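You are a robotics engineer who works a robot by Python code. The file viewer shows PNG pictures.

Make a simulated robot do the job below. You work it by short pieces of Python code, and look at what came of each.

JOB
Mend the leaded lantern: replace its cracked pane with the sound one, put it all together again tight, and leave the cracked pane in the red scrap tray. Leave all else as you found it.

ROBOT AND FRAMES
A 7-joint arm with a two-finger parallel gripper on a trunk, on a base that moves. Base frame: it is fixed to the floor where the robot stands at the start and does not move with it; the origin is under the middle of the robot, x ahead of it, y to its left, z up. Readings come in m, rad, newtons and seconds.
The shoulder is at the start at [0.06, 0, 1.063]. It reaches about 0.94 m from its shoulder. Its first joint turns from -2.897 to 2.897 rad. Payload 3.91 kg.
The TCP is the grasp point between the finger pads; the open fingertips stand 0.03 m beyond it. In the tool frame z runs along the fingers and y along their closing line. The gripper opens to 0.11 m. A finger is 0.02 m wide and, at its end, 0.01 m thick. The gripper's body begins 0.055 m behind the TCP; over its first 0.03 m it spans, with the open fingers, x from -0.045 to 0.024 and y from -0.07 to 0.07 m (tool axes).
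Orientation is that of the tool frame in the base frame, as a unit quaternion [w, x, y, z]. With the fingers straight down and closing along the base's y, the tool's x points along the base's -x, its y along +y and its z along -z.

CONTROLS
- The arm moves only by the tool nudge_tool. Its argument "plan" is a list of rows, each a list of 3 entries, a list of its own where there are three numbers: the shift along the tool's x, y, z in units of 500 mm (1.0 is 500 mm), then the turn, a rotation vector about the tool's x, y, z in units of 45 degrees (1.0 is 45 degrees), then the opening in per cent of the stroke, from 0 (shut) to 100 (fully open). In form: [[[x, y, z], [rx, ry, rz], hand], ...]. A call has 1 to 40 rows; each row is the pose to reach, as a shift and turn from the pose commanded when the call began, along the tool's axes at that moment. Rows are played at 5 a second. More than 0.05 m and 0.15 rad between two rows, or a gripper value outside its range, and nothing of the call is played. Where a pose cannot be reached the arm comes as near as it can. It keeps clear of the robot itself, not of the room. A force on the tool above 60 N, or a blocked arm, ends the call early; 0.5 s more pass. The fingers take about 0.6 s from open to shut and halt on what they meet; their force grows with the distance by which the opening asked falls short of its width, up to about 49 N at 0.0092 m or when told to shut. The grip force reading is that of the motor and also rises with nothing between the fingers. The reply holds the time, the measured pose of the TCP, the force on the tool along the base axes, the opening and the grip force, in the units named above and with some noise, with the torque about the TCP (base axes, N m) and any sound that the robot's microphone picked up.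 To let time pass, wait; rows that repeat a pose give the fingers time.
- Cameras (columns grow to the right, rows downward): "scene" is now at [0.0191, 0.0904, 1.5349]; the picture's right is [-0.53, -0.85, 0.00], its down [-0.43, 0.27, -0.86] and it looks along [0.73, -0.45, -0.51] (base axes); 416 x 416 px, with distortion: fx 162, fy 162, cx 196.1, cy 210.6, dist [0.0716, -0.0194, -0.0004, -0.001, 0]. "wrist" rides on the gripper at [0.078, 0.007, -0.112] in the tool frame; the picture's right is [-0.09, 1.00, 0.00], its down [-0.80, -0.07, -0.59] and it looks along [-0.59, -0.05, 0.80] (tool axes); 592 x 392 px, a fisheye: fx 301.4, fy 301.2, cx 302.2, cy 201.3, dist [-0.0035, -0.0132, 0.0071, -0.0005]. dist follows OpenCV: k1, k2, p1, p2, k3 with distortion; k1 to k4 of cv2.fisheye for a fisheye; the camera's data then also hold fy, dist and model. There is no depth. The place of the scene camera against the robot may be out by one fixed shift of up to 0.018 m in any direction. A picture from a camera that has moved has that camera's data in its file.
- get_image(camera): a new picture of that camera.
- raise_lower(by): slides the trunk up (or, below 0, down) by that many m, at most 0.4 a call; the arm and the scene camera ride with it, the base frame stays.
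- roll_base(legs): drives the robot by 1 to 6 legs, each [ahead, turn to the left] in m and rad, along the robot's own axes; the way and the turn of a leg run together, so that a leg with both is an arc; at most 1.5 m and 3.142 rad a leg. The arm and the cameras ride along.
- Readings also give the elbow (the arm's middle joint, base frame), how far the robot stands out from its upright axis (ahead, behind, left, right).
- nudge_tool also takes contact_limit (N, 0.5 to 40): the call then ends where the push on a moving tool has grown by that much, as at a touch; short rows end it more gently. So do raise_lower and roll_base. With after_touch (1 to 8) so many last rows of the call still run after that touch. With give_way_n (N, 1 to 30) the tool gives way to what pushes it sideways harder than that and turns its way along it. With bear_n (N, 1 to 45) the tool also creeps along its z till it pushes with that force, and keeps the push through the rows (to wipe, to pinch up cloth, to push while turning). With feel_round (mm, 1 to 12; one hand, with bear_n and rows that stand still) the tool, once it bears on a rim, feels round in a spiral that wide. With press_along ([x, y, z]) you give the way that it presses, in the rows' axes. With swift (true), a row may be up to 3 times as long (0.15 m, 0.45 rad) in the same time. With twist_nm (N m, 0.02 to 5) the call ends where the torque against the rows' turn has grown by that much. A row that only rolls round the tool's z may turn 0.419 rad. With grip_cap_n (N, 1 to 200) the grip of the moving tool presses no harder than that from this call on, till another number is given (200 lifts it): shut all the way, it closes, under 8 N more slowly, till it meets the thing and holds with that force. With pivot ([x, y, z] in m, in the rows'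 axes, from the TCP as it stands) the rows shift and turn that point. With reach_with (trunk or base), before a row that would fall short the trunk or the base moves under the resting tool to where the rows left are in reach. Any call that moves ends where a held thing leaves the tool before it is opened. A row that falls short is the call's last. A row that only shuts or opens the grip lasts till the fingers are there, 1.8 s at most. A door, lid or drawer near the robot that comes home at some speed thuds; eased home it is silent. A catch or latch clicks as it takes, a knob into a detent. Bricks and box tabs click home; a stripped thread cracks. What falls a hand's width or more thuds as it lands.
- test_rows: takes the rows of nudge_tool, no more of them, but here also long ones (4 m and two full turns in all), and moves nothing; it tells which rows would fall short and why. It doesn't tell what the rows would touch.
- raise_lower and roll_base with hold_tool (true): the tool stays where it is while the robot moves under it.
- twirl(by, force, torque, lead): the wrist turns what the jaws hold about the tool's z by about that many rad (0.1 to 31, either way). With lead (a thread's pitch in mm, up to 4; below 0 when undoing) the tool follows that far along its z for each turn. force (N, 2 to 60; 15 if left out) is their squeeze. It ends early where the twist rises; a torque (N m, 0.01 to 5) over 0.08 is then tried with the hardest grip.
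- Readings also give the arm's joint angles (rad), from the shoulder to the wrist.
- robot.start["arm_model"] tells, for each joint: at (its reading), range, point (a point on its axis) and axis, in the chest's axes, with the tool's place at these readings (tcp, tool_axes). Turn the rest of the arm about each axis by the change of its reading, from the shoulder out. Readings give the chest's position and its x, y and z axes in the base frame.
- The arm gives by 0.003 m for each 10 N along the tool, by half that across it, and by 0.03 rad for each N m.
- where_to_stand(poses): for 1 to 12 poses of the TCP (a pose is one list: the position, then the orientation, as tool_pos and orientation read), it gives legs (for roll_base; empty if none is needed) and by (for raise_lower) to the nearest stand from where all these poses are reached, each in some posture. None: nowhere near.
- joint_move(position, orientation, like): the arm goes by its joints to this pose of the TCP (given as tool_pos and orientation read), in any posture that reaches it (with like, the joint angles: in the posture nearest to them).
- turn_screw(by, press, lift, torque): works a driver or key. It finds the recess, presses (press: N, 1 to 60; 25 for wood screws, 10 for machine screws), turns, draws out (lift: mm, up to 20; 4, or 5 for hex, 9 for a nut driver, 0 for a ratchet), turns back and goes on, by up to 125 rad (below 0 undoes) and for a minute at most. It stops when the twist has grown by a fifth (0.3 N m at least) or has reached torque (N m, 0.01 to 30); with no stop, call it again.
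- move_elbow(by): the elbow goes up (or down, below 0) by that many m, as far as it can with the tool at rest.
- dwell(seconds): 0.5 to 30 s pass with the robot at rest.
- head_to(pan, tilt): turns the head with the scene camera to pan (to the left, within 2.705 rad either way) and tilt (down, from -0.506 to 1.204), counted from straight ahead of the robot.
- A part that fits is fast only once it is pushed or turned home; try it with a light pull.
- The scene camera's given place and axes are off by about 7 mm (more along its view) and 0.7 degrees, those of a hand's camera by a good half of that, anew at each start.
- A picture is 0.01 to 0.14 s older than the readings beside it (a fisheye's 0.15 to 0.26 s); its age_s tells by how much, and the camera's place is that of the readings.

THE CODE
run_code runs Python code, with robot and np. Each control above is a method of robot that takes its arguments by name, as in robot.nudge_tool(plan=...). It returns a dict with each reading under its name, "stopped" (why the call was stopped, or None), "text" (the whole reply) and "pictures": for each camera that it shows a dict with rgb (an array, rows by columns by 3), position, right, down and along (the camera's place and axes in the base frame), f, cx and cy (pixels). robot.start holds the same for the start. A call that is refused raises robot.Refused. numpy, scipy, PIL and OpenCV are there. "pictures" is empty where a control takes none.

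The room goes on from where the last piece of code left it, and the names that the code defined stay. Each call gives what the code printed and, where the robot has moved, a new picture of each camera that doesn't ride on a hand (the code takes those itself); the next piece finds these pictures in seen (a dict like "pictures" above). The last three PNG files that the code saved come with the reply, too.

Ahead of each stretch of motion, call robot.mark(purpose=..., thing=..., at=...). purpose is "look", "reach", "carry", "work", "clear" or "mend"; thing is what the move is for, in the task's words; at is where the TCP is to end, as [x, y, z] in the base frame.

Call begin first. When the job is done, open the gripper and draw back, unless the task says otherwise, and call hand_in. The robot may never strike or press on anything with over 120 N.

Request:
begin()

```text
The code runs in /workdir/runs/start0.
clock: 0.0
tool_pos: [0.1916, -0.3984, 1.251]
orientation: [0.0, 0.0, 1.0, 0.0]
ft_force: [0.8, -0.1, 1.2]
ft_torque: [0.01, -0.02, 0.0]
opening: 0.1098
gripper_force: 0.0
joint angles: [0.84, 0.093, -0.449, 1.545, 0.04, 1.513, -1.29]
elbow: [0.092, -0.0622, 1.4362]
trunk travel left (down, up): [-0.508, 0.102]
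robot x, y, heading: [-0.0011, -0.0003, 0.001]
stands out: [0.25, 0.25, 0.258, 0.47]
chest position: [0.0001, -0.0005, 1.0622]
chest axes: [[1.0, 0.0, 0.0], [0.0, 1.0, 0.0], [0.0, 0.0, 1.0]]
head pan, tilt: [-0.557, 0.536]
at 0 s; pictures: scene
```

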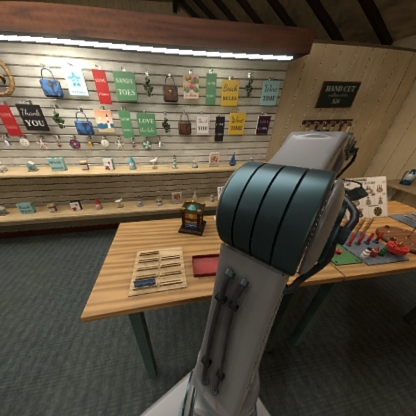

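```python
import numpy as np, cv2
from PIL import Image
print(robot.start.keys())
for k,v in robot.start.items():
    if k not in('pictures',): print(k, v)
def save(p,name,s=1,box=None):
    im=p['rgb']
    if box is not None:
        im=im[box[1]:box[3],box[0]:box[2]]
    im=cv2.resize(im,None,fx=s,fy=s,interpolation=cv2.INTER_CUBIC)
    Image.fromarray(im).save(name)
r=robot.get_image(camera='wrist'); print(r.keys()); w=r['pictures']['wrist']; print({k:v for k,v in w.items() if k!='rgb'})
save(w,'w.png',2)
r=robot.get_image(camera='scene'); s=r['pictures']['scene']; print({k:v for k,v in s.items() if k!='rgb'})
save(s,'s.png',3)
```

```text
dict_keys(['stopped', 'text', 'clock', 'tool_pos', 'orientation', 'ft_force', 'ft_torque', 'opening', 'gripper_force', 'joint angles', 'elbow', 'trunk travel left (down, up)', 'robot x, y, heading', 'stands out', 'chest position', 'chest axes', 'head pan, tilt', 'pictures', 'arm_model'])
stopped None
text clock: 0.0
tool_pos: [0.1916, -0.3984, 1.251]
orientation: [0.0, 0.0, 1.0, 0.0]
ft_force: [0.8, -0.1, 1.2]
ft_torque: [0.01, -0.02, 0.0]
opening: 0.1098
gripper_force: 0.0
joint angles: [0.84, 0.093, -0.449, 1.545, 0.04, 1.513, -1.29]
elbow: [0.092, -0.0622, 1.4362]
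trunk travel left (down, up): [-0.508, 0.102]
robot x, y, heading: [-0.0011, -0.0003, 0.001]
stands out: [0.25, 0.25, 0.258, 0.47]
chest position: [0.0001, -0.0005, 1.0622]
chest axes: [[1.0, 0.0, 0.0], [0.0, 1.0, 0.0], [0.0, 0.0, 1.0]]
head pan, tilt: [-0.557, 0.536]
clock 0.0
tool_pos [0.1916, -0.3984, 1.251]
orientation [0.0, 0.0, 1.0, 0.0]
ft_force [0.8, -0.1, 1.2]
ft_torque [0.01, -0.02, 0.0]
opening 0.1098
gripper_force 0.0
joint angles [0.84, 0.093, -0.449, 1.545, 0.04, 1.513, -1.29]
elbow [0.092, -0.0622, 1.4362]
trunk travel left (down, up) [-0.508, 0.102]
robot x, y, heading [-0.0011, -0.0003, 0.001]
stands out [0.25, 0.25, 0.258, 0.47]
chest position [0.0001, -0.0005, 1.0622]
chest axes [[1.0, 0.0, 0.0], [0.0, 1.0, 0.0], [0.0, 0.0, 1.0]]
head pan, tilt [-0.557, 0.536]
arm_model {'at': [0.84003, 0.09198, -0.44872, 1.54531, 0.03979, 1.51337, -1.28945], 'range': [[-2.86234, 2.86234], [-1.46608, 2.05949], [-2.56563, 2.56563], [0.03491, 2.56563], [-2.86234, 2.86234], [-2.00713, 2.00713], [-3.00197, 3.00197]], 'point': [[0.06, 0.0, -0.1599], [0.06, 0.0, 0.0001], [0.067, -0.0077, 0.1136], [0.0937, -0.0621, 0.3753], [0.1268, -0.1712, 0.4066], [0.1928, -0.3995, 0.393], [0.1928, -0.3995, 0.323]], 'axis': [[0.0, 0.0, -1.0], [0.7446, 0.6675, 0.0], [0.0613, -0.0683, 0.9958], [0.9593, 0.2797, -0.0399], [0.2773, -0.9591, -0.0574], [0.9607, 0.2777, -0.0001], [-0.0001, 0.0, -1.0]], 'slides': [False, False, False, False, False, False, False], 'tcp': [0.1928, -0.3995, 0.188], 'tool_axes': [[-1.0, 0.0, 0.0001], [0.0, 1.0, 0.0], [-0.0001, 0.0, -1.0]]}
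dict_keys(['stopped', 'text', 'taken', 'pictures'])
{'position': array([ 0.1155, -0.3931,  1.3634]), 'right': array([ 0.0875,  0.9961, -0.001 ]), 'down': array([ 0.8007, -0.0697,  0.5949]), 'along': array([ 0.5926, -0.0528, -0.8038]), 'f': 301.4, 'cx': 302.2, 'cy': 201.3, 'fy': 301.2, 'dist': array([-0.0035, -0.0132,  0.0071, -0.0005]), 'model': 'fisheye', 'age_s': 0.181}
{'position': array([0.0191, 0.0904, 1.5349]), 'right': array([-0.5286, -0.8489,  0.    ]), 'down': array([-0.434 ,  0.2703, -0.8594]), 'along': array([ 0.7295, -0.4542, -0.5113]), 'f': 162.0, 'cx': 196.1, 'cy': 210.6, 'fy': 162.0, 'dist': array([ 0.0716, -0.0194, -0.0004, -0.001 ,  0.    ]), 'model': 'radial', 'age_s': 0.035}
at 0 s; pictures: w.png, s.png
```

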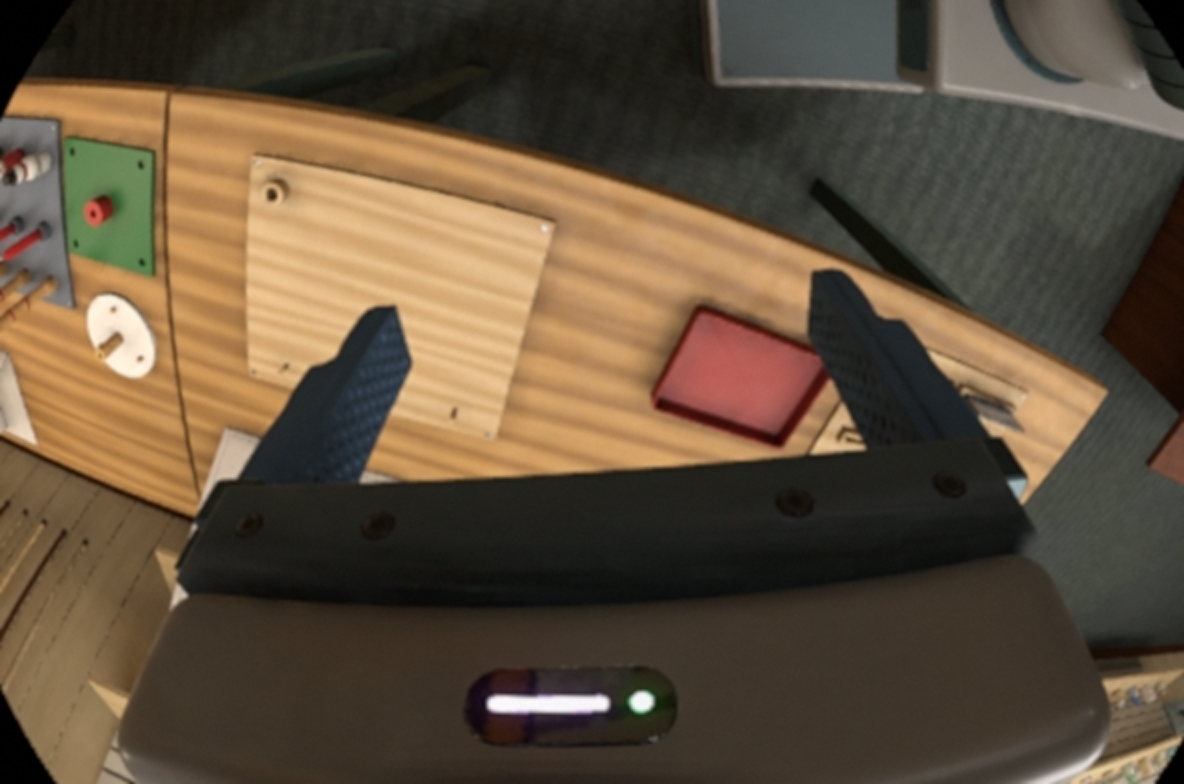

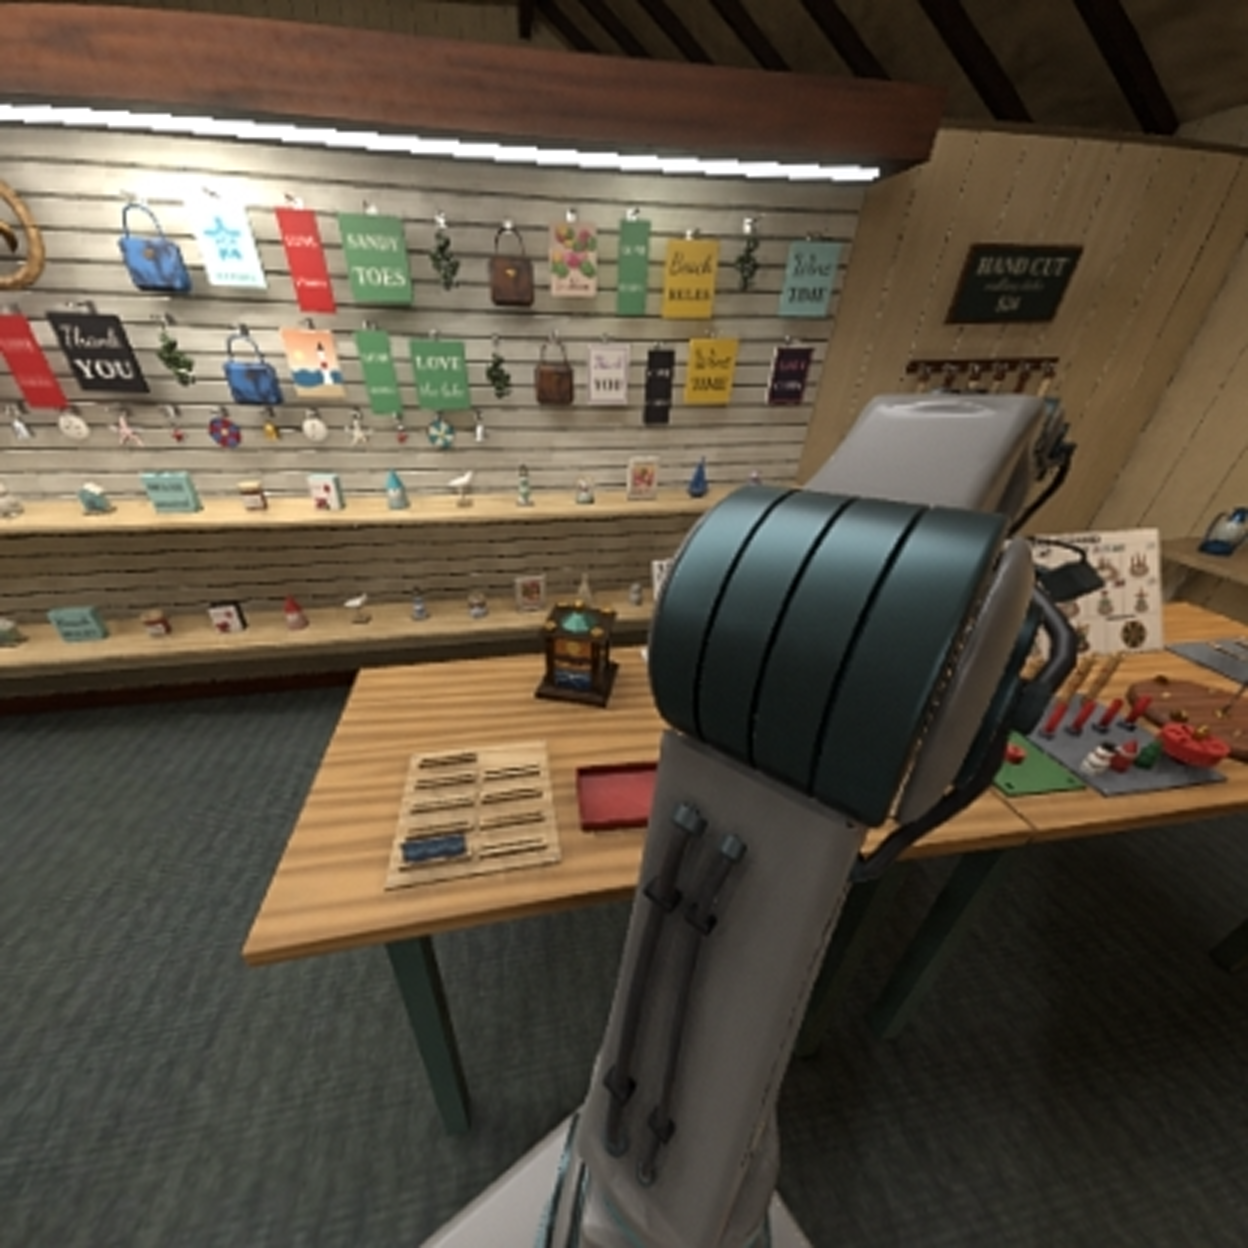

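```python
from scipy.spatial.transform import Rotation as Rot
def camR(p): return np.array([p['right'],p['down'],p['along']]).T
def Kof(p): return np.array([[p['f'],0,p['cx']],[0,p.get('fy',p['f']),p['cy']],[0,0,1.]])
def ray(p,u,v):
    pt=np.array([[[u,v]]],float)
    if p.get('model')=='fisheye':
        xd=(u-p['cx'])/p['f']; yd=(v-p['cy'])/p['fy']; td=np.hypot(xd,yd); k=p['dist']; t=td
        for i in range(20):
            t=td/(1+k[0]*t**2+k[1]*t**4+k[2]*t**6+k[3]*t**8)
        d=np.array([xd/td*np.sin(t),yd/td*np.sin(t),np.cos(t)]) if td>1e-9 else np.array([0,0,1.])
    else:
        x=cv2.undistortPointsIter(pt,Kof(p),np.array(p['dist'],float),None,None,(cv2.TERM_CRITERIA_COUNT,50,0))[0,0]
        d=np.array([x[0],x[1],1.]); d/=np.linalg.norm(d)
    d=camR(p)@d
    return np.array(p['position'],float), d/np.linalg.norm(d)
def proj(p,X):
    X=np.atleast_2d(np.array(X,float)); c=(X-p['position'])@camR(p)
    k=p['dist']
    if p.get('model')=='fisheye':
        r=np.hypot(c[:,0],c[:,1])+1e-12; t=np.arctan2(r,c[:,2]); td=t*(1+k[0]*t**2+k[1]*t**4+k[2]*t**6+k[3]*t**8)
        return np.stack([p['cx']+p['f']*td*c[:,0]/r,p['cy']+p['fy']*td*c[:,1]/r],1)
    x=c[:,0]/c[:,2];y=c[:,1]/c[:,2];r2=x*x+y*y;f=1+k[0]*r2+k[1]*r2**2+k[4]*r2**3
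    xd=x*f+2*k[2]*x*y+k[3]*(r2+2*x*x); yd=y*f+k[2]*(r2+2*y*y)+2*k[3]*x*y
    return np.stack([p['cx']+p['f']*xd,p['cy']+p['fy']*yd],1)
def onz(p,u,v,z):
    o,d=ray(p,u,v); return o+d*(z-o[2])/d[2]
def tri(obs):
    A=np.zeros((3,3));b=np.zeros(3)
    rs=[ray(p,u,v) for p,u,v in obs]
    for o,d in rs:
        M=np.eye(3)-np.outer(d,d);A+=M;b+=M@o
    X=np.linalg.solve(A,b)
    return X,[round(float(np.linalg.norm(np.cross(X-o,d)))*1000,1) for o,d in rs]
np.set_printoptions(precision=4,suppress=True)
s0=s;w0=w
# tray corner, table corner
print(tri([(s0,245/3,955/3),(w0,1107/2,391/2)]))
print(tri([(s0,582/3,827/3),(w0,829/2,352/2)]))
print(tri([(s0,1030/3,830/3),(w0,170/2,92/2)]))
print(tri([(s0,387/3,886/3),(w0,1027/2,391/2)]))
save(s0,'a.png',8,(120,185,250,305))
```

```text
(array([0.543 , 0.2785, 0.8453]), [3.6, 3.6])
(array([ 0.4662, -0.181 ,  0.8408]), [9.7, 9.7])
(array([ 0.0935, -0.8217,  0.8311]), [11.4, 11.4])
(array([0.5306, 0.1088, 0.8505]), [7.0, 7.0])
at 0 s; pictures: a.png
```

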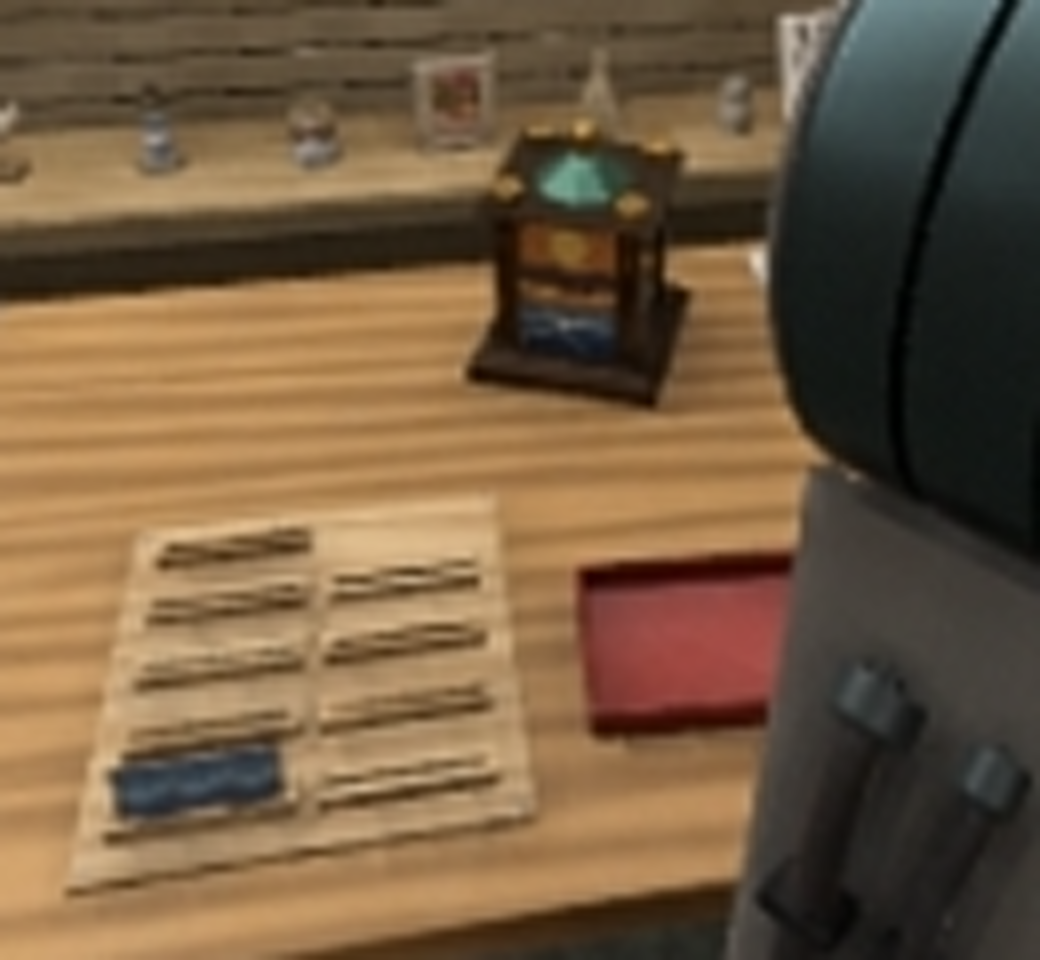

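```python
Z=0.84
def S(u,v,z=Z): return onz(s0,120+u/8,185+v/8,z)
print('lantern base',S(470,380),S(655,405),S(690,300))
print('rack',S(70,890),S(535,820),S(495,497),S(137,535))
print('tray',S(592,733),S(580,570,.86))
print('table',onz(s0,245/3,955/3,Z),onz(s0,360/3,668/3,Z),onz(s0,1030/3,830/3,Z))
print('wrist board',[onz(w0,u/2,v/2,Z) for u,v in[(255,155),(553,222),(495,437),(248,375)]])
print('socket',onz(w0,274/2,192/2,Z))
print('tray',[onz(w0,u/2,v/2,Z) for u,v in[(700,307),(655,405),(780,445)]])
print('table edge',[onz(w0,u/2,v/2,Z) for u,v in[(170,92),(600,165),(1107,391),(200,510),(225,430)]])
print('card',onz(s0,120+755/8,185+265/8,Z))
```

```text
lantern base [ 0.825  -0.2719  0.84  ] [ 0.7139 -0.3874  0.84  ] [ 0.823  -0.4994  0.84  ]
rack [0.5436 0.1108 0.84  ] [ 0.4421 -0.1228  0.84  ] [ 0.6883 -0.2247  0.84  ] [0.793  0.0126 0.84  ]
tray [ 0.4737 -0.1805  0.84  ] [ 0.5749 -0.2324  0.86  ]
table [0.5515 0.2804 0.84  ] [1.1587 0.0397 0.84  ] [ 0.102  -0.8016  0.84  ]
wrist board [array([ 0.1772, -0.7361,  0.84  ]), array([ 0.2938, -0.4561,  0.84  ]), array([ 0.5393, -0.5563,  0.84  ]), array([ 0.4241, -0.8453,  0.84  ])]
socket [ 0.2191 -0.7257  0.84  ]
tray [array([ 0.3932, -0.3238,  0.84  ]), array([ 0.5094, -0.373 ,  0.84  ]), array([ 0.5812, -0.227 ,  0.84  ])]
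table edge [array([ 0.0838, -0.8214,  0.84  ]), array([ 0.2441, -0.4087,  0.84  ]), array([0.5427, 0.2827, 0.84  ]), array([ 0.6535, -1.0705,  0.84  ]), array([ 0.5028, -0.9259,  0.84  ])]
card [ 0.8383 -0.5871  0.84  ]
at 0 s; pictures: none, as the robot has not moved
```

```python
th=np.radians(-22.6); U=np.array([np.cos(th),np.sin(th),0]); V=np.array([-np.sin(th),np.cos(th),0]); EZ=np.array([0,0,1.])
def uv(X): return np.array([X@U,X@V,X[2]])
def xy(u,v,z): return u*U+v*V+z*EZ
for n,(a,b) in dict(leg1=(455,1132),leg2=(805,1057),leg3=(885,1037)).items(): print(n,uv(onz(s0,a/3,b/3,0)))
print('w legs',uv(onz(w0,815/2,183/2,0)),uv(onz(w0,485/2,75/2,0)),uv(onz(w0,390/2,58/2,0)))
for z in (0.1,0.2,0.3,0.4,0.5): print(z,onz(w0,715/2,85/2,z),onz(w0,930/2,90/2,z),onz(w0,1184/2,138/2,z))
def quat(R): 
    q=Rot.from_matrix(R).as_quat(); return [q[3],q[0],q[1],q[2]]
def Rq(q): return Rot.from_quat([q[1],q[2],q[3],q[0]]).as_matrix()
R0=np.array([[-1,0,0],[0,1,0],[0,0,-1.]])
def Rdown(yaw,tilt=0):
    # yaw: heading of the hand (camera behind it); tilt>0: fingers point forward
    return Rot.from_euler('z',yaw).as_matrix()@Rot.from_euler('y',-tilt).as_matrix()@R0
poses=[list(xy(0.97,-0.04,1.15))+quat(Rdown(th)),list(xy(0.84,-0.04,0.88))+quat(Rdown(th+1.57)),list(xy(0.48,0.25,0.88))+quat(Rdown(th+1.57)),list(xy(0.58,-0.46,0.88))+quat(Rdown(th))]
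print(robot.where_to_stand(poses=[[float(a) for a in p] for p in poses])['text'])
save(w0,'a.png',4,(330,0,592,120))
save(s0,'b.png',5,(100,280,300,416))
```

```text
leg1 [0.4331 0.3158 0.    ]
leg2 [ 0.4284 -0.522   0.    ]
leg3 [ 0.4362 -0.7422  0.    ]
w legs [0.4479 0.2663 0.    ] [ 0.4481 -0.5338  0.    ] [ 0.4534 -0.7591  0.    ]
0.1 [ 0.2653 -0.1817  0.1   ] [0.2556 0.313  0.1   ] [0.247  1.2691 0.1   ]
0.2 [ 0.2535 -0.1984  0.2   ] [0.2445 0.2571 0.2   ] [0.2366 1.1375 0.2   ]
0.3 [ 0.2416 -0.2151  0.3   ] [0.2334 0.2012 0.3   ] [0.2262 1.0059 0.3   ]
0.4 [ 0.2298 -0.2319  0.4   ] [0.2224 0.1453 0.4   ] [0.2158 0.8744 0.4   ]
0.5 [ 0.2179 -0.2486  0.5   ] [0.2113 0.0894 0.5   ] [0.2054 0.7428 0.5   ]
legs: [[0.0, -0.644], [0.375, 0.0], [0.0, 0.644]]
by: 0.1
at 0 s; pictures: scene, a.png, b.png
```

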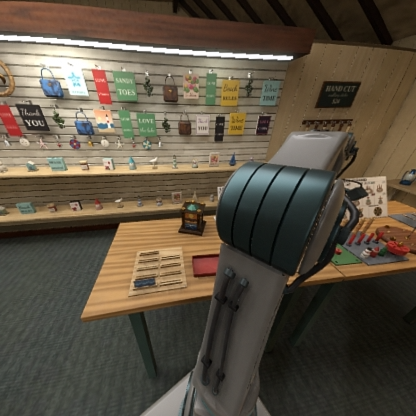

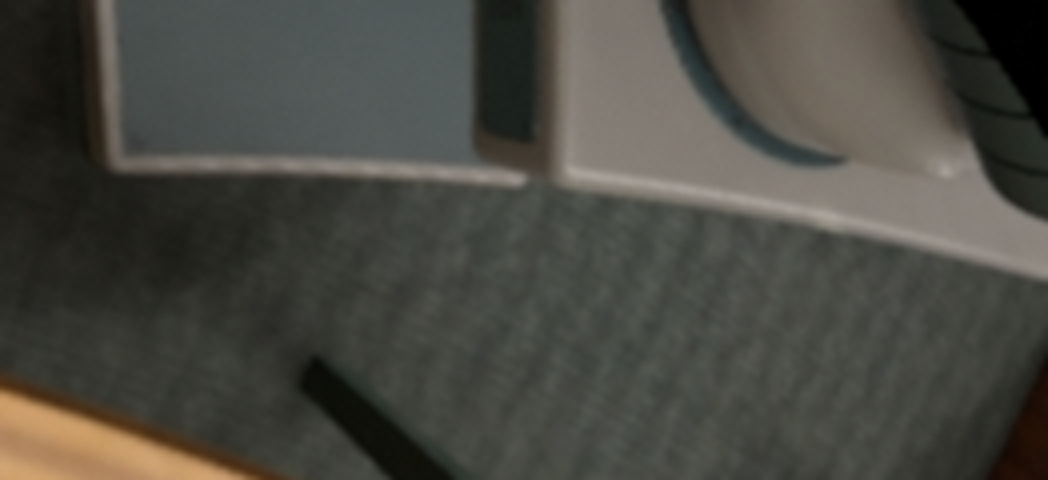

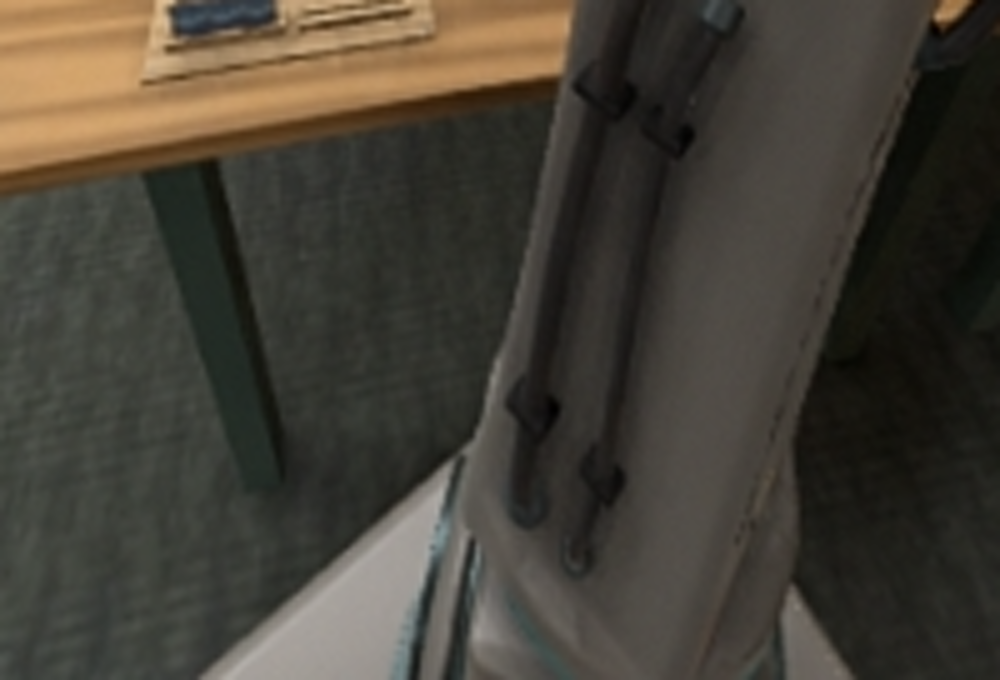

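```python
for z in (0.8,0.85,0.9,0.95):
    print(z,onz(s0,100+200/5,280+680/5,z),onz(s0,100+465/5,280+445/5,z),'|',onz(s0,100+795/5,280+585/5,z),onz(s0,100+855/5,280+680/5,z),'| w',onz(w0,330+550/4,178/4,z),onz(w0,592,278/4,z))
print(onz(w0,330+480/4,160/4,0.75),onz(w0,330+480/4,160/4,0.6))
```

```text
0.8 [0.2025 0.1589 0.8   ] [ 0.2055 -0.0141  0.8   ] | [ 0.0513 -0.1499  0.8   ] [ 0.01   -0.1497  0.8   ] | w [ 0.1764 -0.0724  0.8   ] [0.1755 0.3485 0.8   ]
0.85 [0.19   0.1543 0.85  ] [ 0.1928 -0.007   0.85  ] | [ 0.0491 -0.1336  0.85  ] [ 0.0106 -0.1334  0.85  ] | w [ 0.171  -0.1009  0.85  ] [0.1702 0.2827 0.85  ]
0.9 [0.1775 0.1496 0.9   ] [0.1801 0.0001 0.9   ] | [ 0.0469 -0.1172  0.9   ] [ 0.0113 -0.1171  0.9   ] | w [ 0.1655 -0.1293  0.9   ] [0.1649 0.2169 0.9   ]
0.95 [0.165  0.1449 0.95  ] [0.1674 0.0072 0.95  ] | [ 0.0447 -0.1009  0.95  ] [ 0.0119 -0.1007  0.95  ] | w [ 0.1601 -0.1578  0.95  ] [0.1595 0.1511 0.95  ]
[ 0.1757 -0.0883  0.75  ] [ 0.1905 -0.0138  0.6   ]
at 0 s; pictures: none, as the robot has not moved
```

```python
robot.mark(purpose='reach',thing='leaded lantern',at=[0.15,-0.60,1.35])
r=robot.raise_lower(by=0.09); print(r['stopped'])
r=robot.roll_base(legs=[[0,float(th-np.radians(35))],[0.125,0],[0.083,float(np.radians(35))]]); print(r['text'])
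r=robot.head_to(pan=-0.1,tilt=0.75); print(r['text'])
s1=robot.get_image(camera='scene')['pictures']['scene']; w1=robot.get_image(camera='wrist')['pictures']['wrist']
save(s1,'s.png',3); save(w1,'w.png',2)
```

```text
None
clock: 7.3
tool_pos: [0.1466, -0.6029, 1.3408]
orientation: [0.0, 0.205, 0.979, 0.001]
ft_force: [0.5, -0.1, 0.6]
ft_torque: [-0.02, 0.02, 0.02]
opening: 0.1098
gripper_force: 0.1
joint angles: [0.843, 0.091, -0.445, 1.545, 0.038, 1.515, -1.288]
elbow: [0.1922, -0.2542, 1.5268]
trunk travel left (down, up): [-0.597, 0.013]
robot x, y, heading: [0.1303, -0.1623, -0.415]
stands out: [0.259, 0.257, 0.258, 0.469]
chest position: [0.1288, -0.1615, 1.1523]
chest axes: [[0.9168, -0.3994, 0.0001], [0.3994, 0.9168, 0.0], [-0.0001, 0.0, 1.0]]
head pan, tilt: [-0.557, 0.536]
clock: 8.6
tool_pos: [0.1467, -0.6029, 1.3408]
orientation: [0.0, 0.205, 0.979, 0.001]
ft_force: [0.2, 0.2, 0.5]
ft_torque: [-0.02, 0.0, 0.0]
opening: 0.1098
gripper_force: 0.0
joint angles: [0.843, 0.091, -0.445, 1.545, 0.04, 1.515, -1.288]
elbow: [0.1922, -0.2542, 1.5268]
trunk travel left (down, up): [-0.597, 0.013]
robot x, y, heading: [0.1304, -0.1623, -0.417]
stands out: [0.259, 0.257, 0.258, 0.469]
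chest position: [0.1289, -0.1615, 1.1523]
chest axes: [[0.9167, -0.3996, 0.0], [0.3996, 0.9167, 0.0], [0.0, 0.0, 1.0]]
head pan, tilt: [-0.101, 0.75]
at 9 s; pictures: scene, s.png, w.png
```

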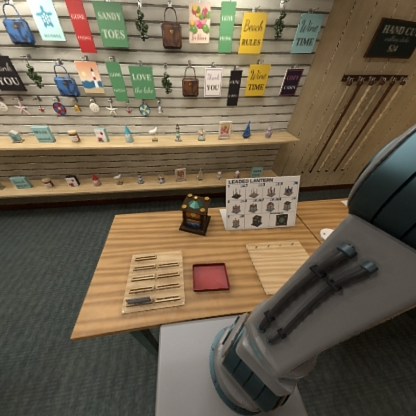

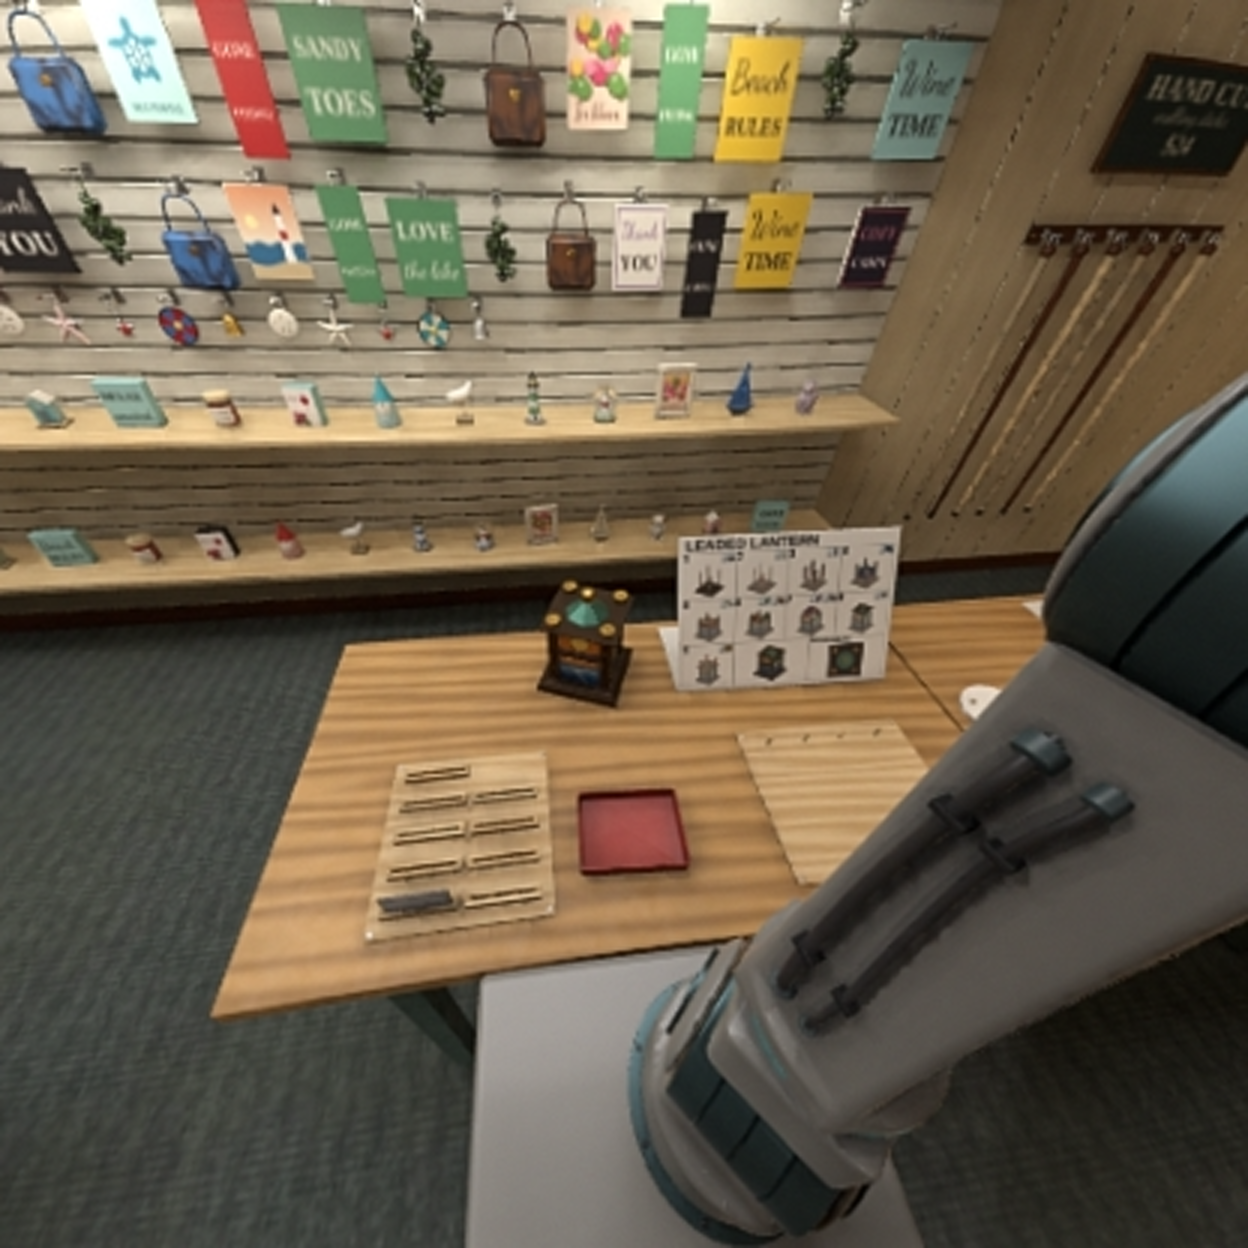

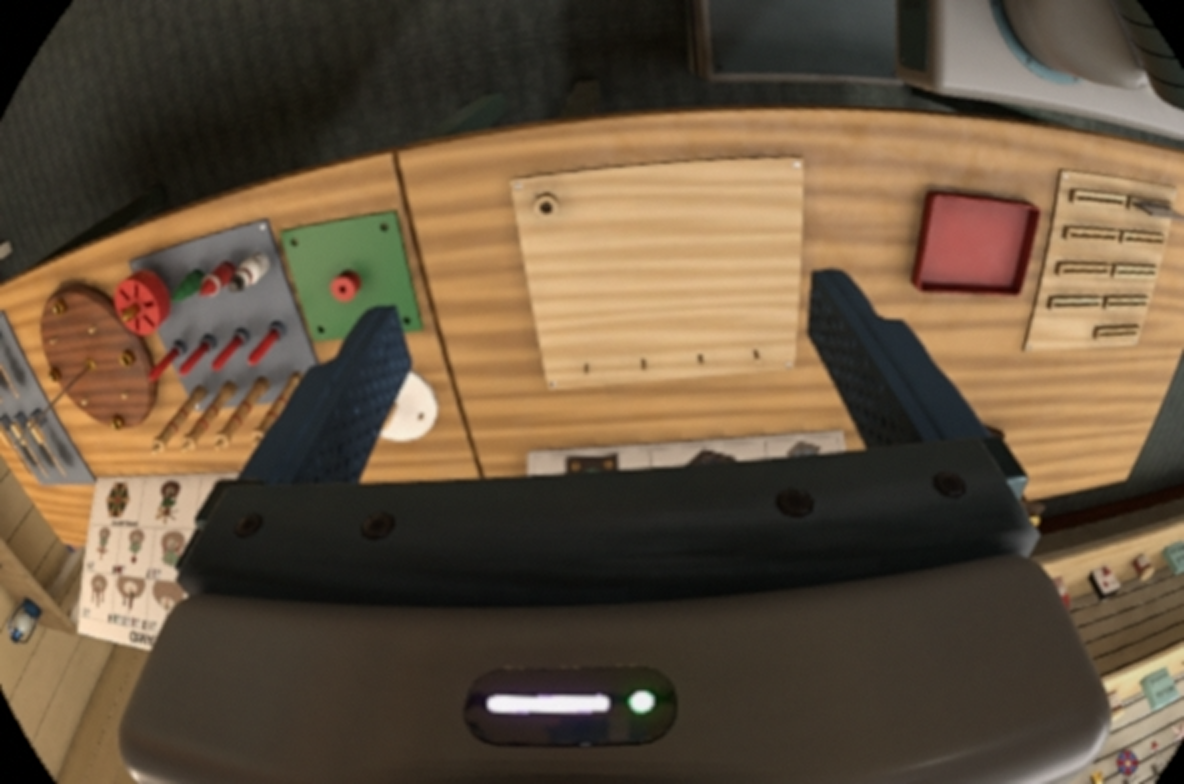

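```python
def T(*obs):
    X,e=tri(obs); return uv(X),e
print('board FL',T((s1,738/3,735/3),(w1,794/2,366/2)))
print('board FR',T((s1,895/3,722/3),(w1,547/2,388/2)))
print('board NL',T((s1,800/3,884/3),(w1,803/2,158/2),(w0,553/2,222/2)))
print('board NR',T((w1,512/2,179/2),(w0,255/2,155/2)))
print('card BL',T((s1,680/3,690/3),(w1,843/2,432/2)))
print('card BR',T((s1,886/3,680/3),(w1,528/2,451/2)))
print('rack FR',T((s1,545/3,752/3),(w1,1025/2,349/2),(s0,120+495/8,185+497/8)))
print('rack NR',T((s1,555/3,914/3),(w1,1062/2,170/2),(s0,120+535/8,185+820/8)))
print('finial',T((s1,587/3,593/3),(s0,120+583/8,185+130/8)))
print('nut',T((s1,607/3,628/3),(s0,120+631/8,185+206/8)),T((s1,553/3,620/3),(s0,120+507/8,185+186/8)),T((s1,621/3,595/3),(s0,120+661/8,185+148/8)))
print('card TL',T((s1,679/3,537/3),(s0,120+780/8,185+15/8)))
print('table corner',T((s1,214/3,1015/3),(s0,245/3,955/3),(w0,1107/2,391/2)))
ims=[robot.get_image(camera='scene')['pictures']['scene']['rgb'].astype(float) for i in range(8)]
s1a=dict(s1,rgb=np.mean(ims,0).astype(np.uint8))
save(s1a,'a.png',9,(170,168,305,240))
```

```text
board FL (array([ 0.7077, -0.299 ,  0.8407]), [0.8, 0.8])
board FR (array([ 0.7177, -0.612 ,  0.8258]), [3.0, 3.0])
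board NL (array([ 0.4485, -0.3025,  0.8356]), [3.8, 4.1, 5.6])
board NR (array([ 0.4411, -0.6039,  0.8536]), [0.4, 0.4])
card BL (array([ 0.8209, -0.2185,  0.8458]), [0.3, 0.3])
card BR (array([ 0.8199, -0.6552,  0.8261]), [3.2, 3.2])
rack FR (array([0.7056, 0.0578, 0.85  ]), [1.3, 3.5, 3.8])
rack NR (array([0.4464, 0.0567, 0.847 ]), [2.0, 5.2, 3.5])
finial (array([ 0.882 , -0.0366,  1.0632]), [0.7, 0.7])
nut (array([ 0.8356, -0.067 ,  1.0179]), [0.5, 0.5]) (array([0.843 , 0.0277, 1.0403]), [1.0, 1.0]) (array([ 0.9229, -0.1075,  1.0194]), [0.2, 0.2])
card TL (array([ 0.9571, -0.2147,  1.1175]), [1.3, 1.3])
table corner (array([0.3956, 0.4681, 0.8439]), [1.9, 3.0, 4.4])
at 9 s; pictures: a.png
```

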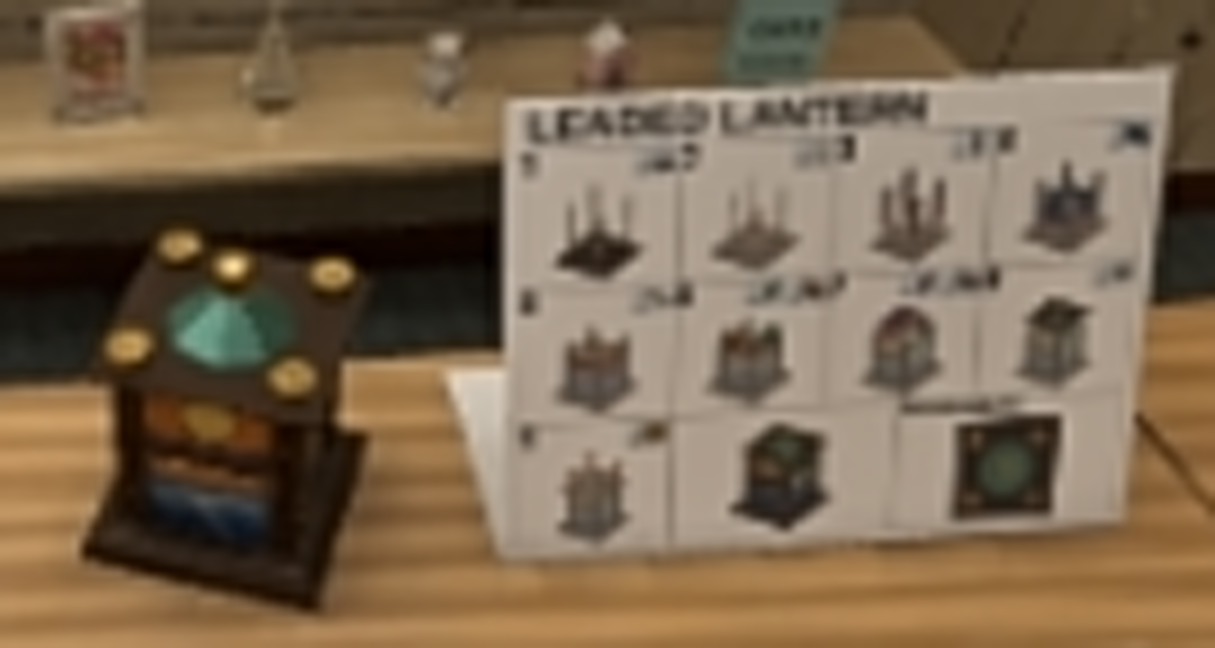

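```python
from scipy.spatial.transform import Slerp
ST={'last':r,'hand':100.}
def cur():
    r=ST['last']; return np.array(r['tool_pos'],float),Rq(r['orientation'])
def brief(r):
    ST['last']=r
    P,R=cur()
    extra=[l for l in r['text'].split('\n') if not l.startswith(('clock','tool_pos','orientation','ft_force:','ft_torque','opening','gripper_force','joint angles','elbow','trunk travel','robot x','stands out','chest','head pan'))]
    yaw=np.degrees(np.arctan2(R[1,1],R[0,1]))-90
    print('t',r['clock'],'P',P,'yaw %.1f'%((yaw+180)%360-180),'z',R[:,2].round(3),'F',r['ft_force'],'T',r['ft_torque'],'open',r['opening'],'gf',r['gripper_force'],'\n   J',r['joint angles'],'stop:',r['stopped'],extra)
    return r
def torows(poses,base=None):
    P0,R0_=cur() if base is None else base
    rows=[]
    for P,R,h in poses:
        rows.append([[float(a) for a in R0_.T@(P-P0)/0.5],[float(a) for a in Rot.from_matrix(R0_.T@R).as_rotvec()/(np.pi/4)],float(np.clip(h,0,100))])
    return rows
def path(wps,step=0.04,rstep=0.13,blend=0.03,base=None,hold=0):
    """wps: list of (P,R,hand); one smooth pass with rounded corners and eased ends"""
    P0,R0_=cur() if base is None else base
    W=[(P0,R0_,ST['hand'])]
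    for w in wps:
        W.append((np.array(w[0],float),W[-1][1] if w[1] is None else w[1],W[-1][2] if w[2] is None else w[2]))
    c=[0]
    for a,b in zip(W[:-1],W[1:]):
        c.append(c[-1]+max(np.linalg.norm(b[0]-a[0])/step,Rot.from_matrix(a[1].T@b[1]).magnitude()/rstep,1e-3))
    c=np.array(c);L=c[-1]
    sl=Slerp(c,Rot.from_matrix([w[1] for w in W])); Ps=np.array([w[0] for w in W]); hs=np.array([w[2] for w in W])
    ramp=min(1.5,L); n=max(1,int(np.ceil(L+ramp))); Tt=L+ramp
    def sfun(t):
        if t<ramp: return t*t/(2*ramp)
        if t>Tt-ramp: return L-(Tt-t)**2/(2*ramp)
        return t-ramp/2
    out=[]
    for i in range(1,n+1):
        s_=min(max(sfun(i*Tt/n),0),L)
        b=min(blend/step,s_,L-s_); ss=np.linspace(s_-b,s_+b,9)
        P=np.array([np.interp(ss,c,Ps[:,k]).mean() for k in range(3)])
        out.append((P,sl(s_).as_matrix(),float(np.interp(s_,c,hs))))
    out+= [out[-1]]*hold
    return out
def go(wps,step=0.04,rstep=0.13,blend=0.03,hold=0,test=False,base=None,**kw):
    ps=path(wps,step,rstep,blend,base,hold); rows=torows(ps,base)
    if test: print(len(rows),robot.test_rows(plan=rows)['text']); return
    assert len(rows)<=40,len(rows)
    r=robot.nudge_tool(plan=rows,**kw); ST['hand']=ps[-1][2]
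    return brief(r)
def shot(cam='wrist',n=1):
    ps=[robot.get_image(camera=cam)['pictures'][cam] for i in range(n)]
    p=dict(ps[-1]); p['rgb']=np.mean([q['rgb'].astype(float) for q in ps],0).round().astype(np.uint8)
    for k in('position','right','down','along'): p[k]=np.mean([q[k] for q in ps],0)
    return p
def up(p,name,s=2,box=None,gamma=1.0):
    im=p['rgb']
    if box is not None: im=im[box[1]:box[3],box[0]:box[2]]
    im=cv2.resize(im,None,fx=s,fy=s,interpolation=cv2.INTER_CUBIC)[::-1,::-1]
    im=(255*(im/255.)**gamma).astype(np.uint8)
    Image.fromarray(np.ascontiguousarray(im)).save(name)
def L3(P): return [round(float(a),4) for a in P]
Pc=xy(0.71,-0.42,1.11); Rc=Rdown(th,np.radians(48))
go([(Pc,Rc,100)],test=True)
robot.mark(purpose='look',thing='instruction card of the leaded lantern',at=L3(Pc))
go([(Pc,Rc,100)],hold=1)
w2=shot(n=6); up(w2,'w.png',2.6,(0,0,592,270))
```

```text
13 every row is in reach
t 11.7 P [ 0.4936 -0.6604  1.1101] yaw -22.7 z [ 0.684 -0.287 -0.67 ] F [0.7, 0.4, 0.0] T [0.0, 0.0, 0.02] open 0.1098 gf 0.0 
   J [0.78, 0.421, 0.007, 1.995, 1.463, 0.557, -2.04] stop: None ["joints allow a turn about the tool's z of: [5.061, -0.873]"]
at 12 s; pictures: scene, w.png
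```

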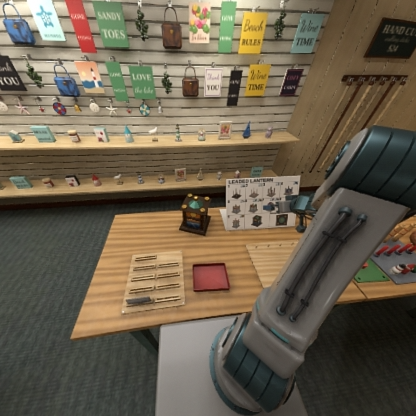

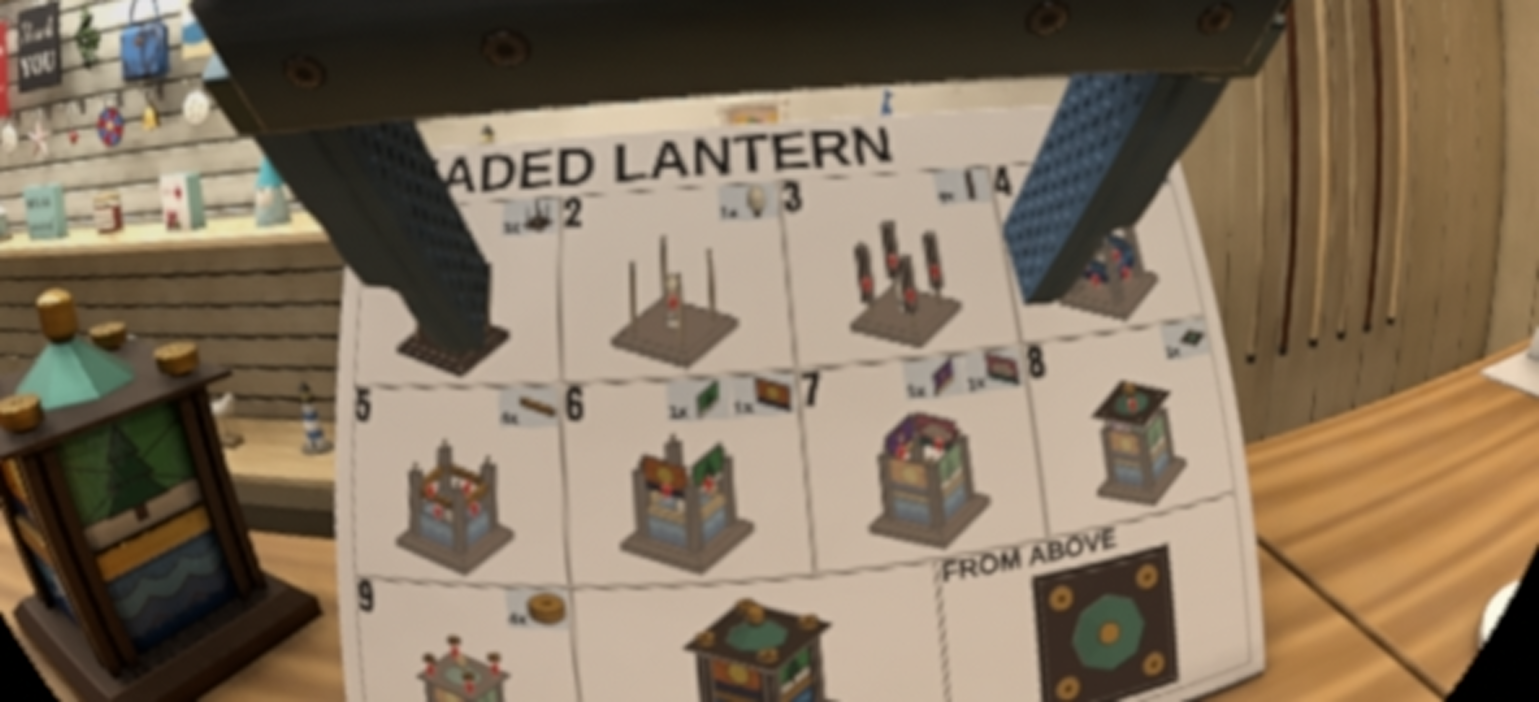

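```python
w2=shot(n=16)
up(w2,'a.png',7,(270,30,470,140),0.9)
up(w2,'b.png',7,(110,0,290,200),0.9)
up(w2,'c.png',6,(455,0,592,170),0.6)
```

```text
at 12 s; pictures: a.png, b.png, c.png
```

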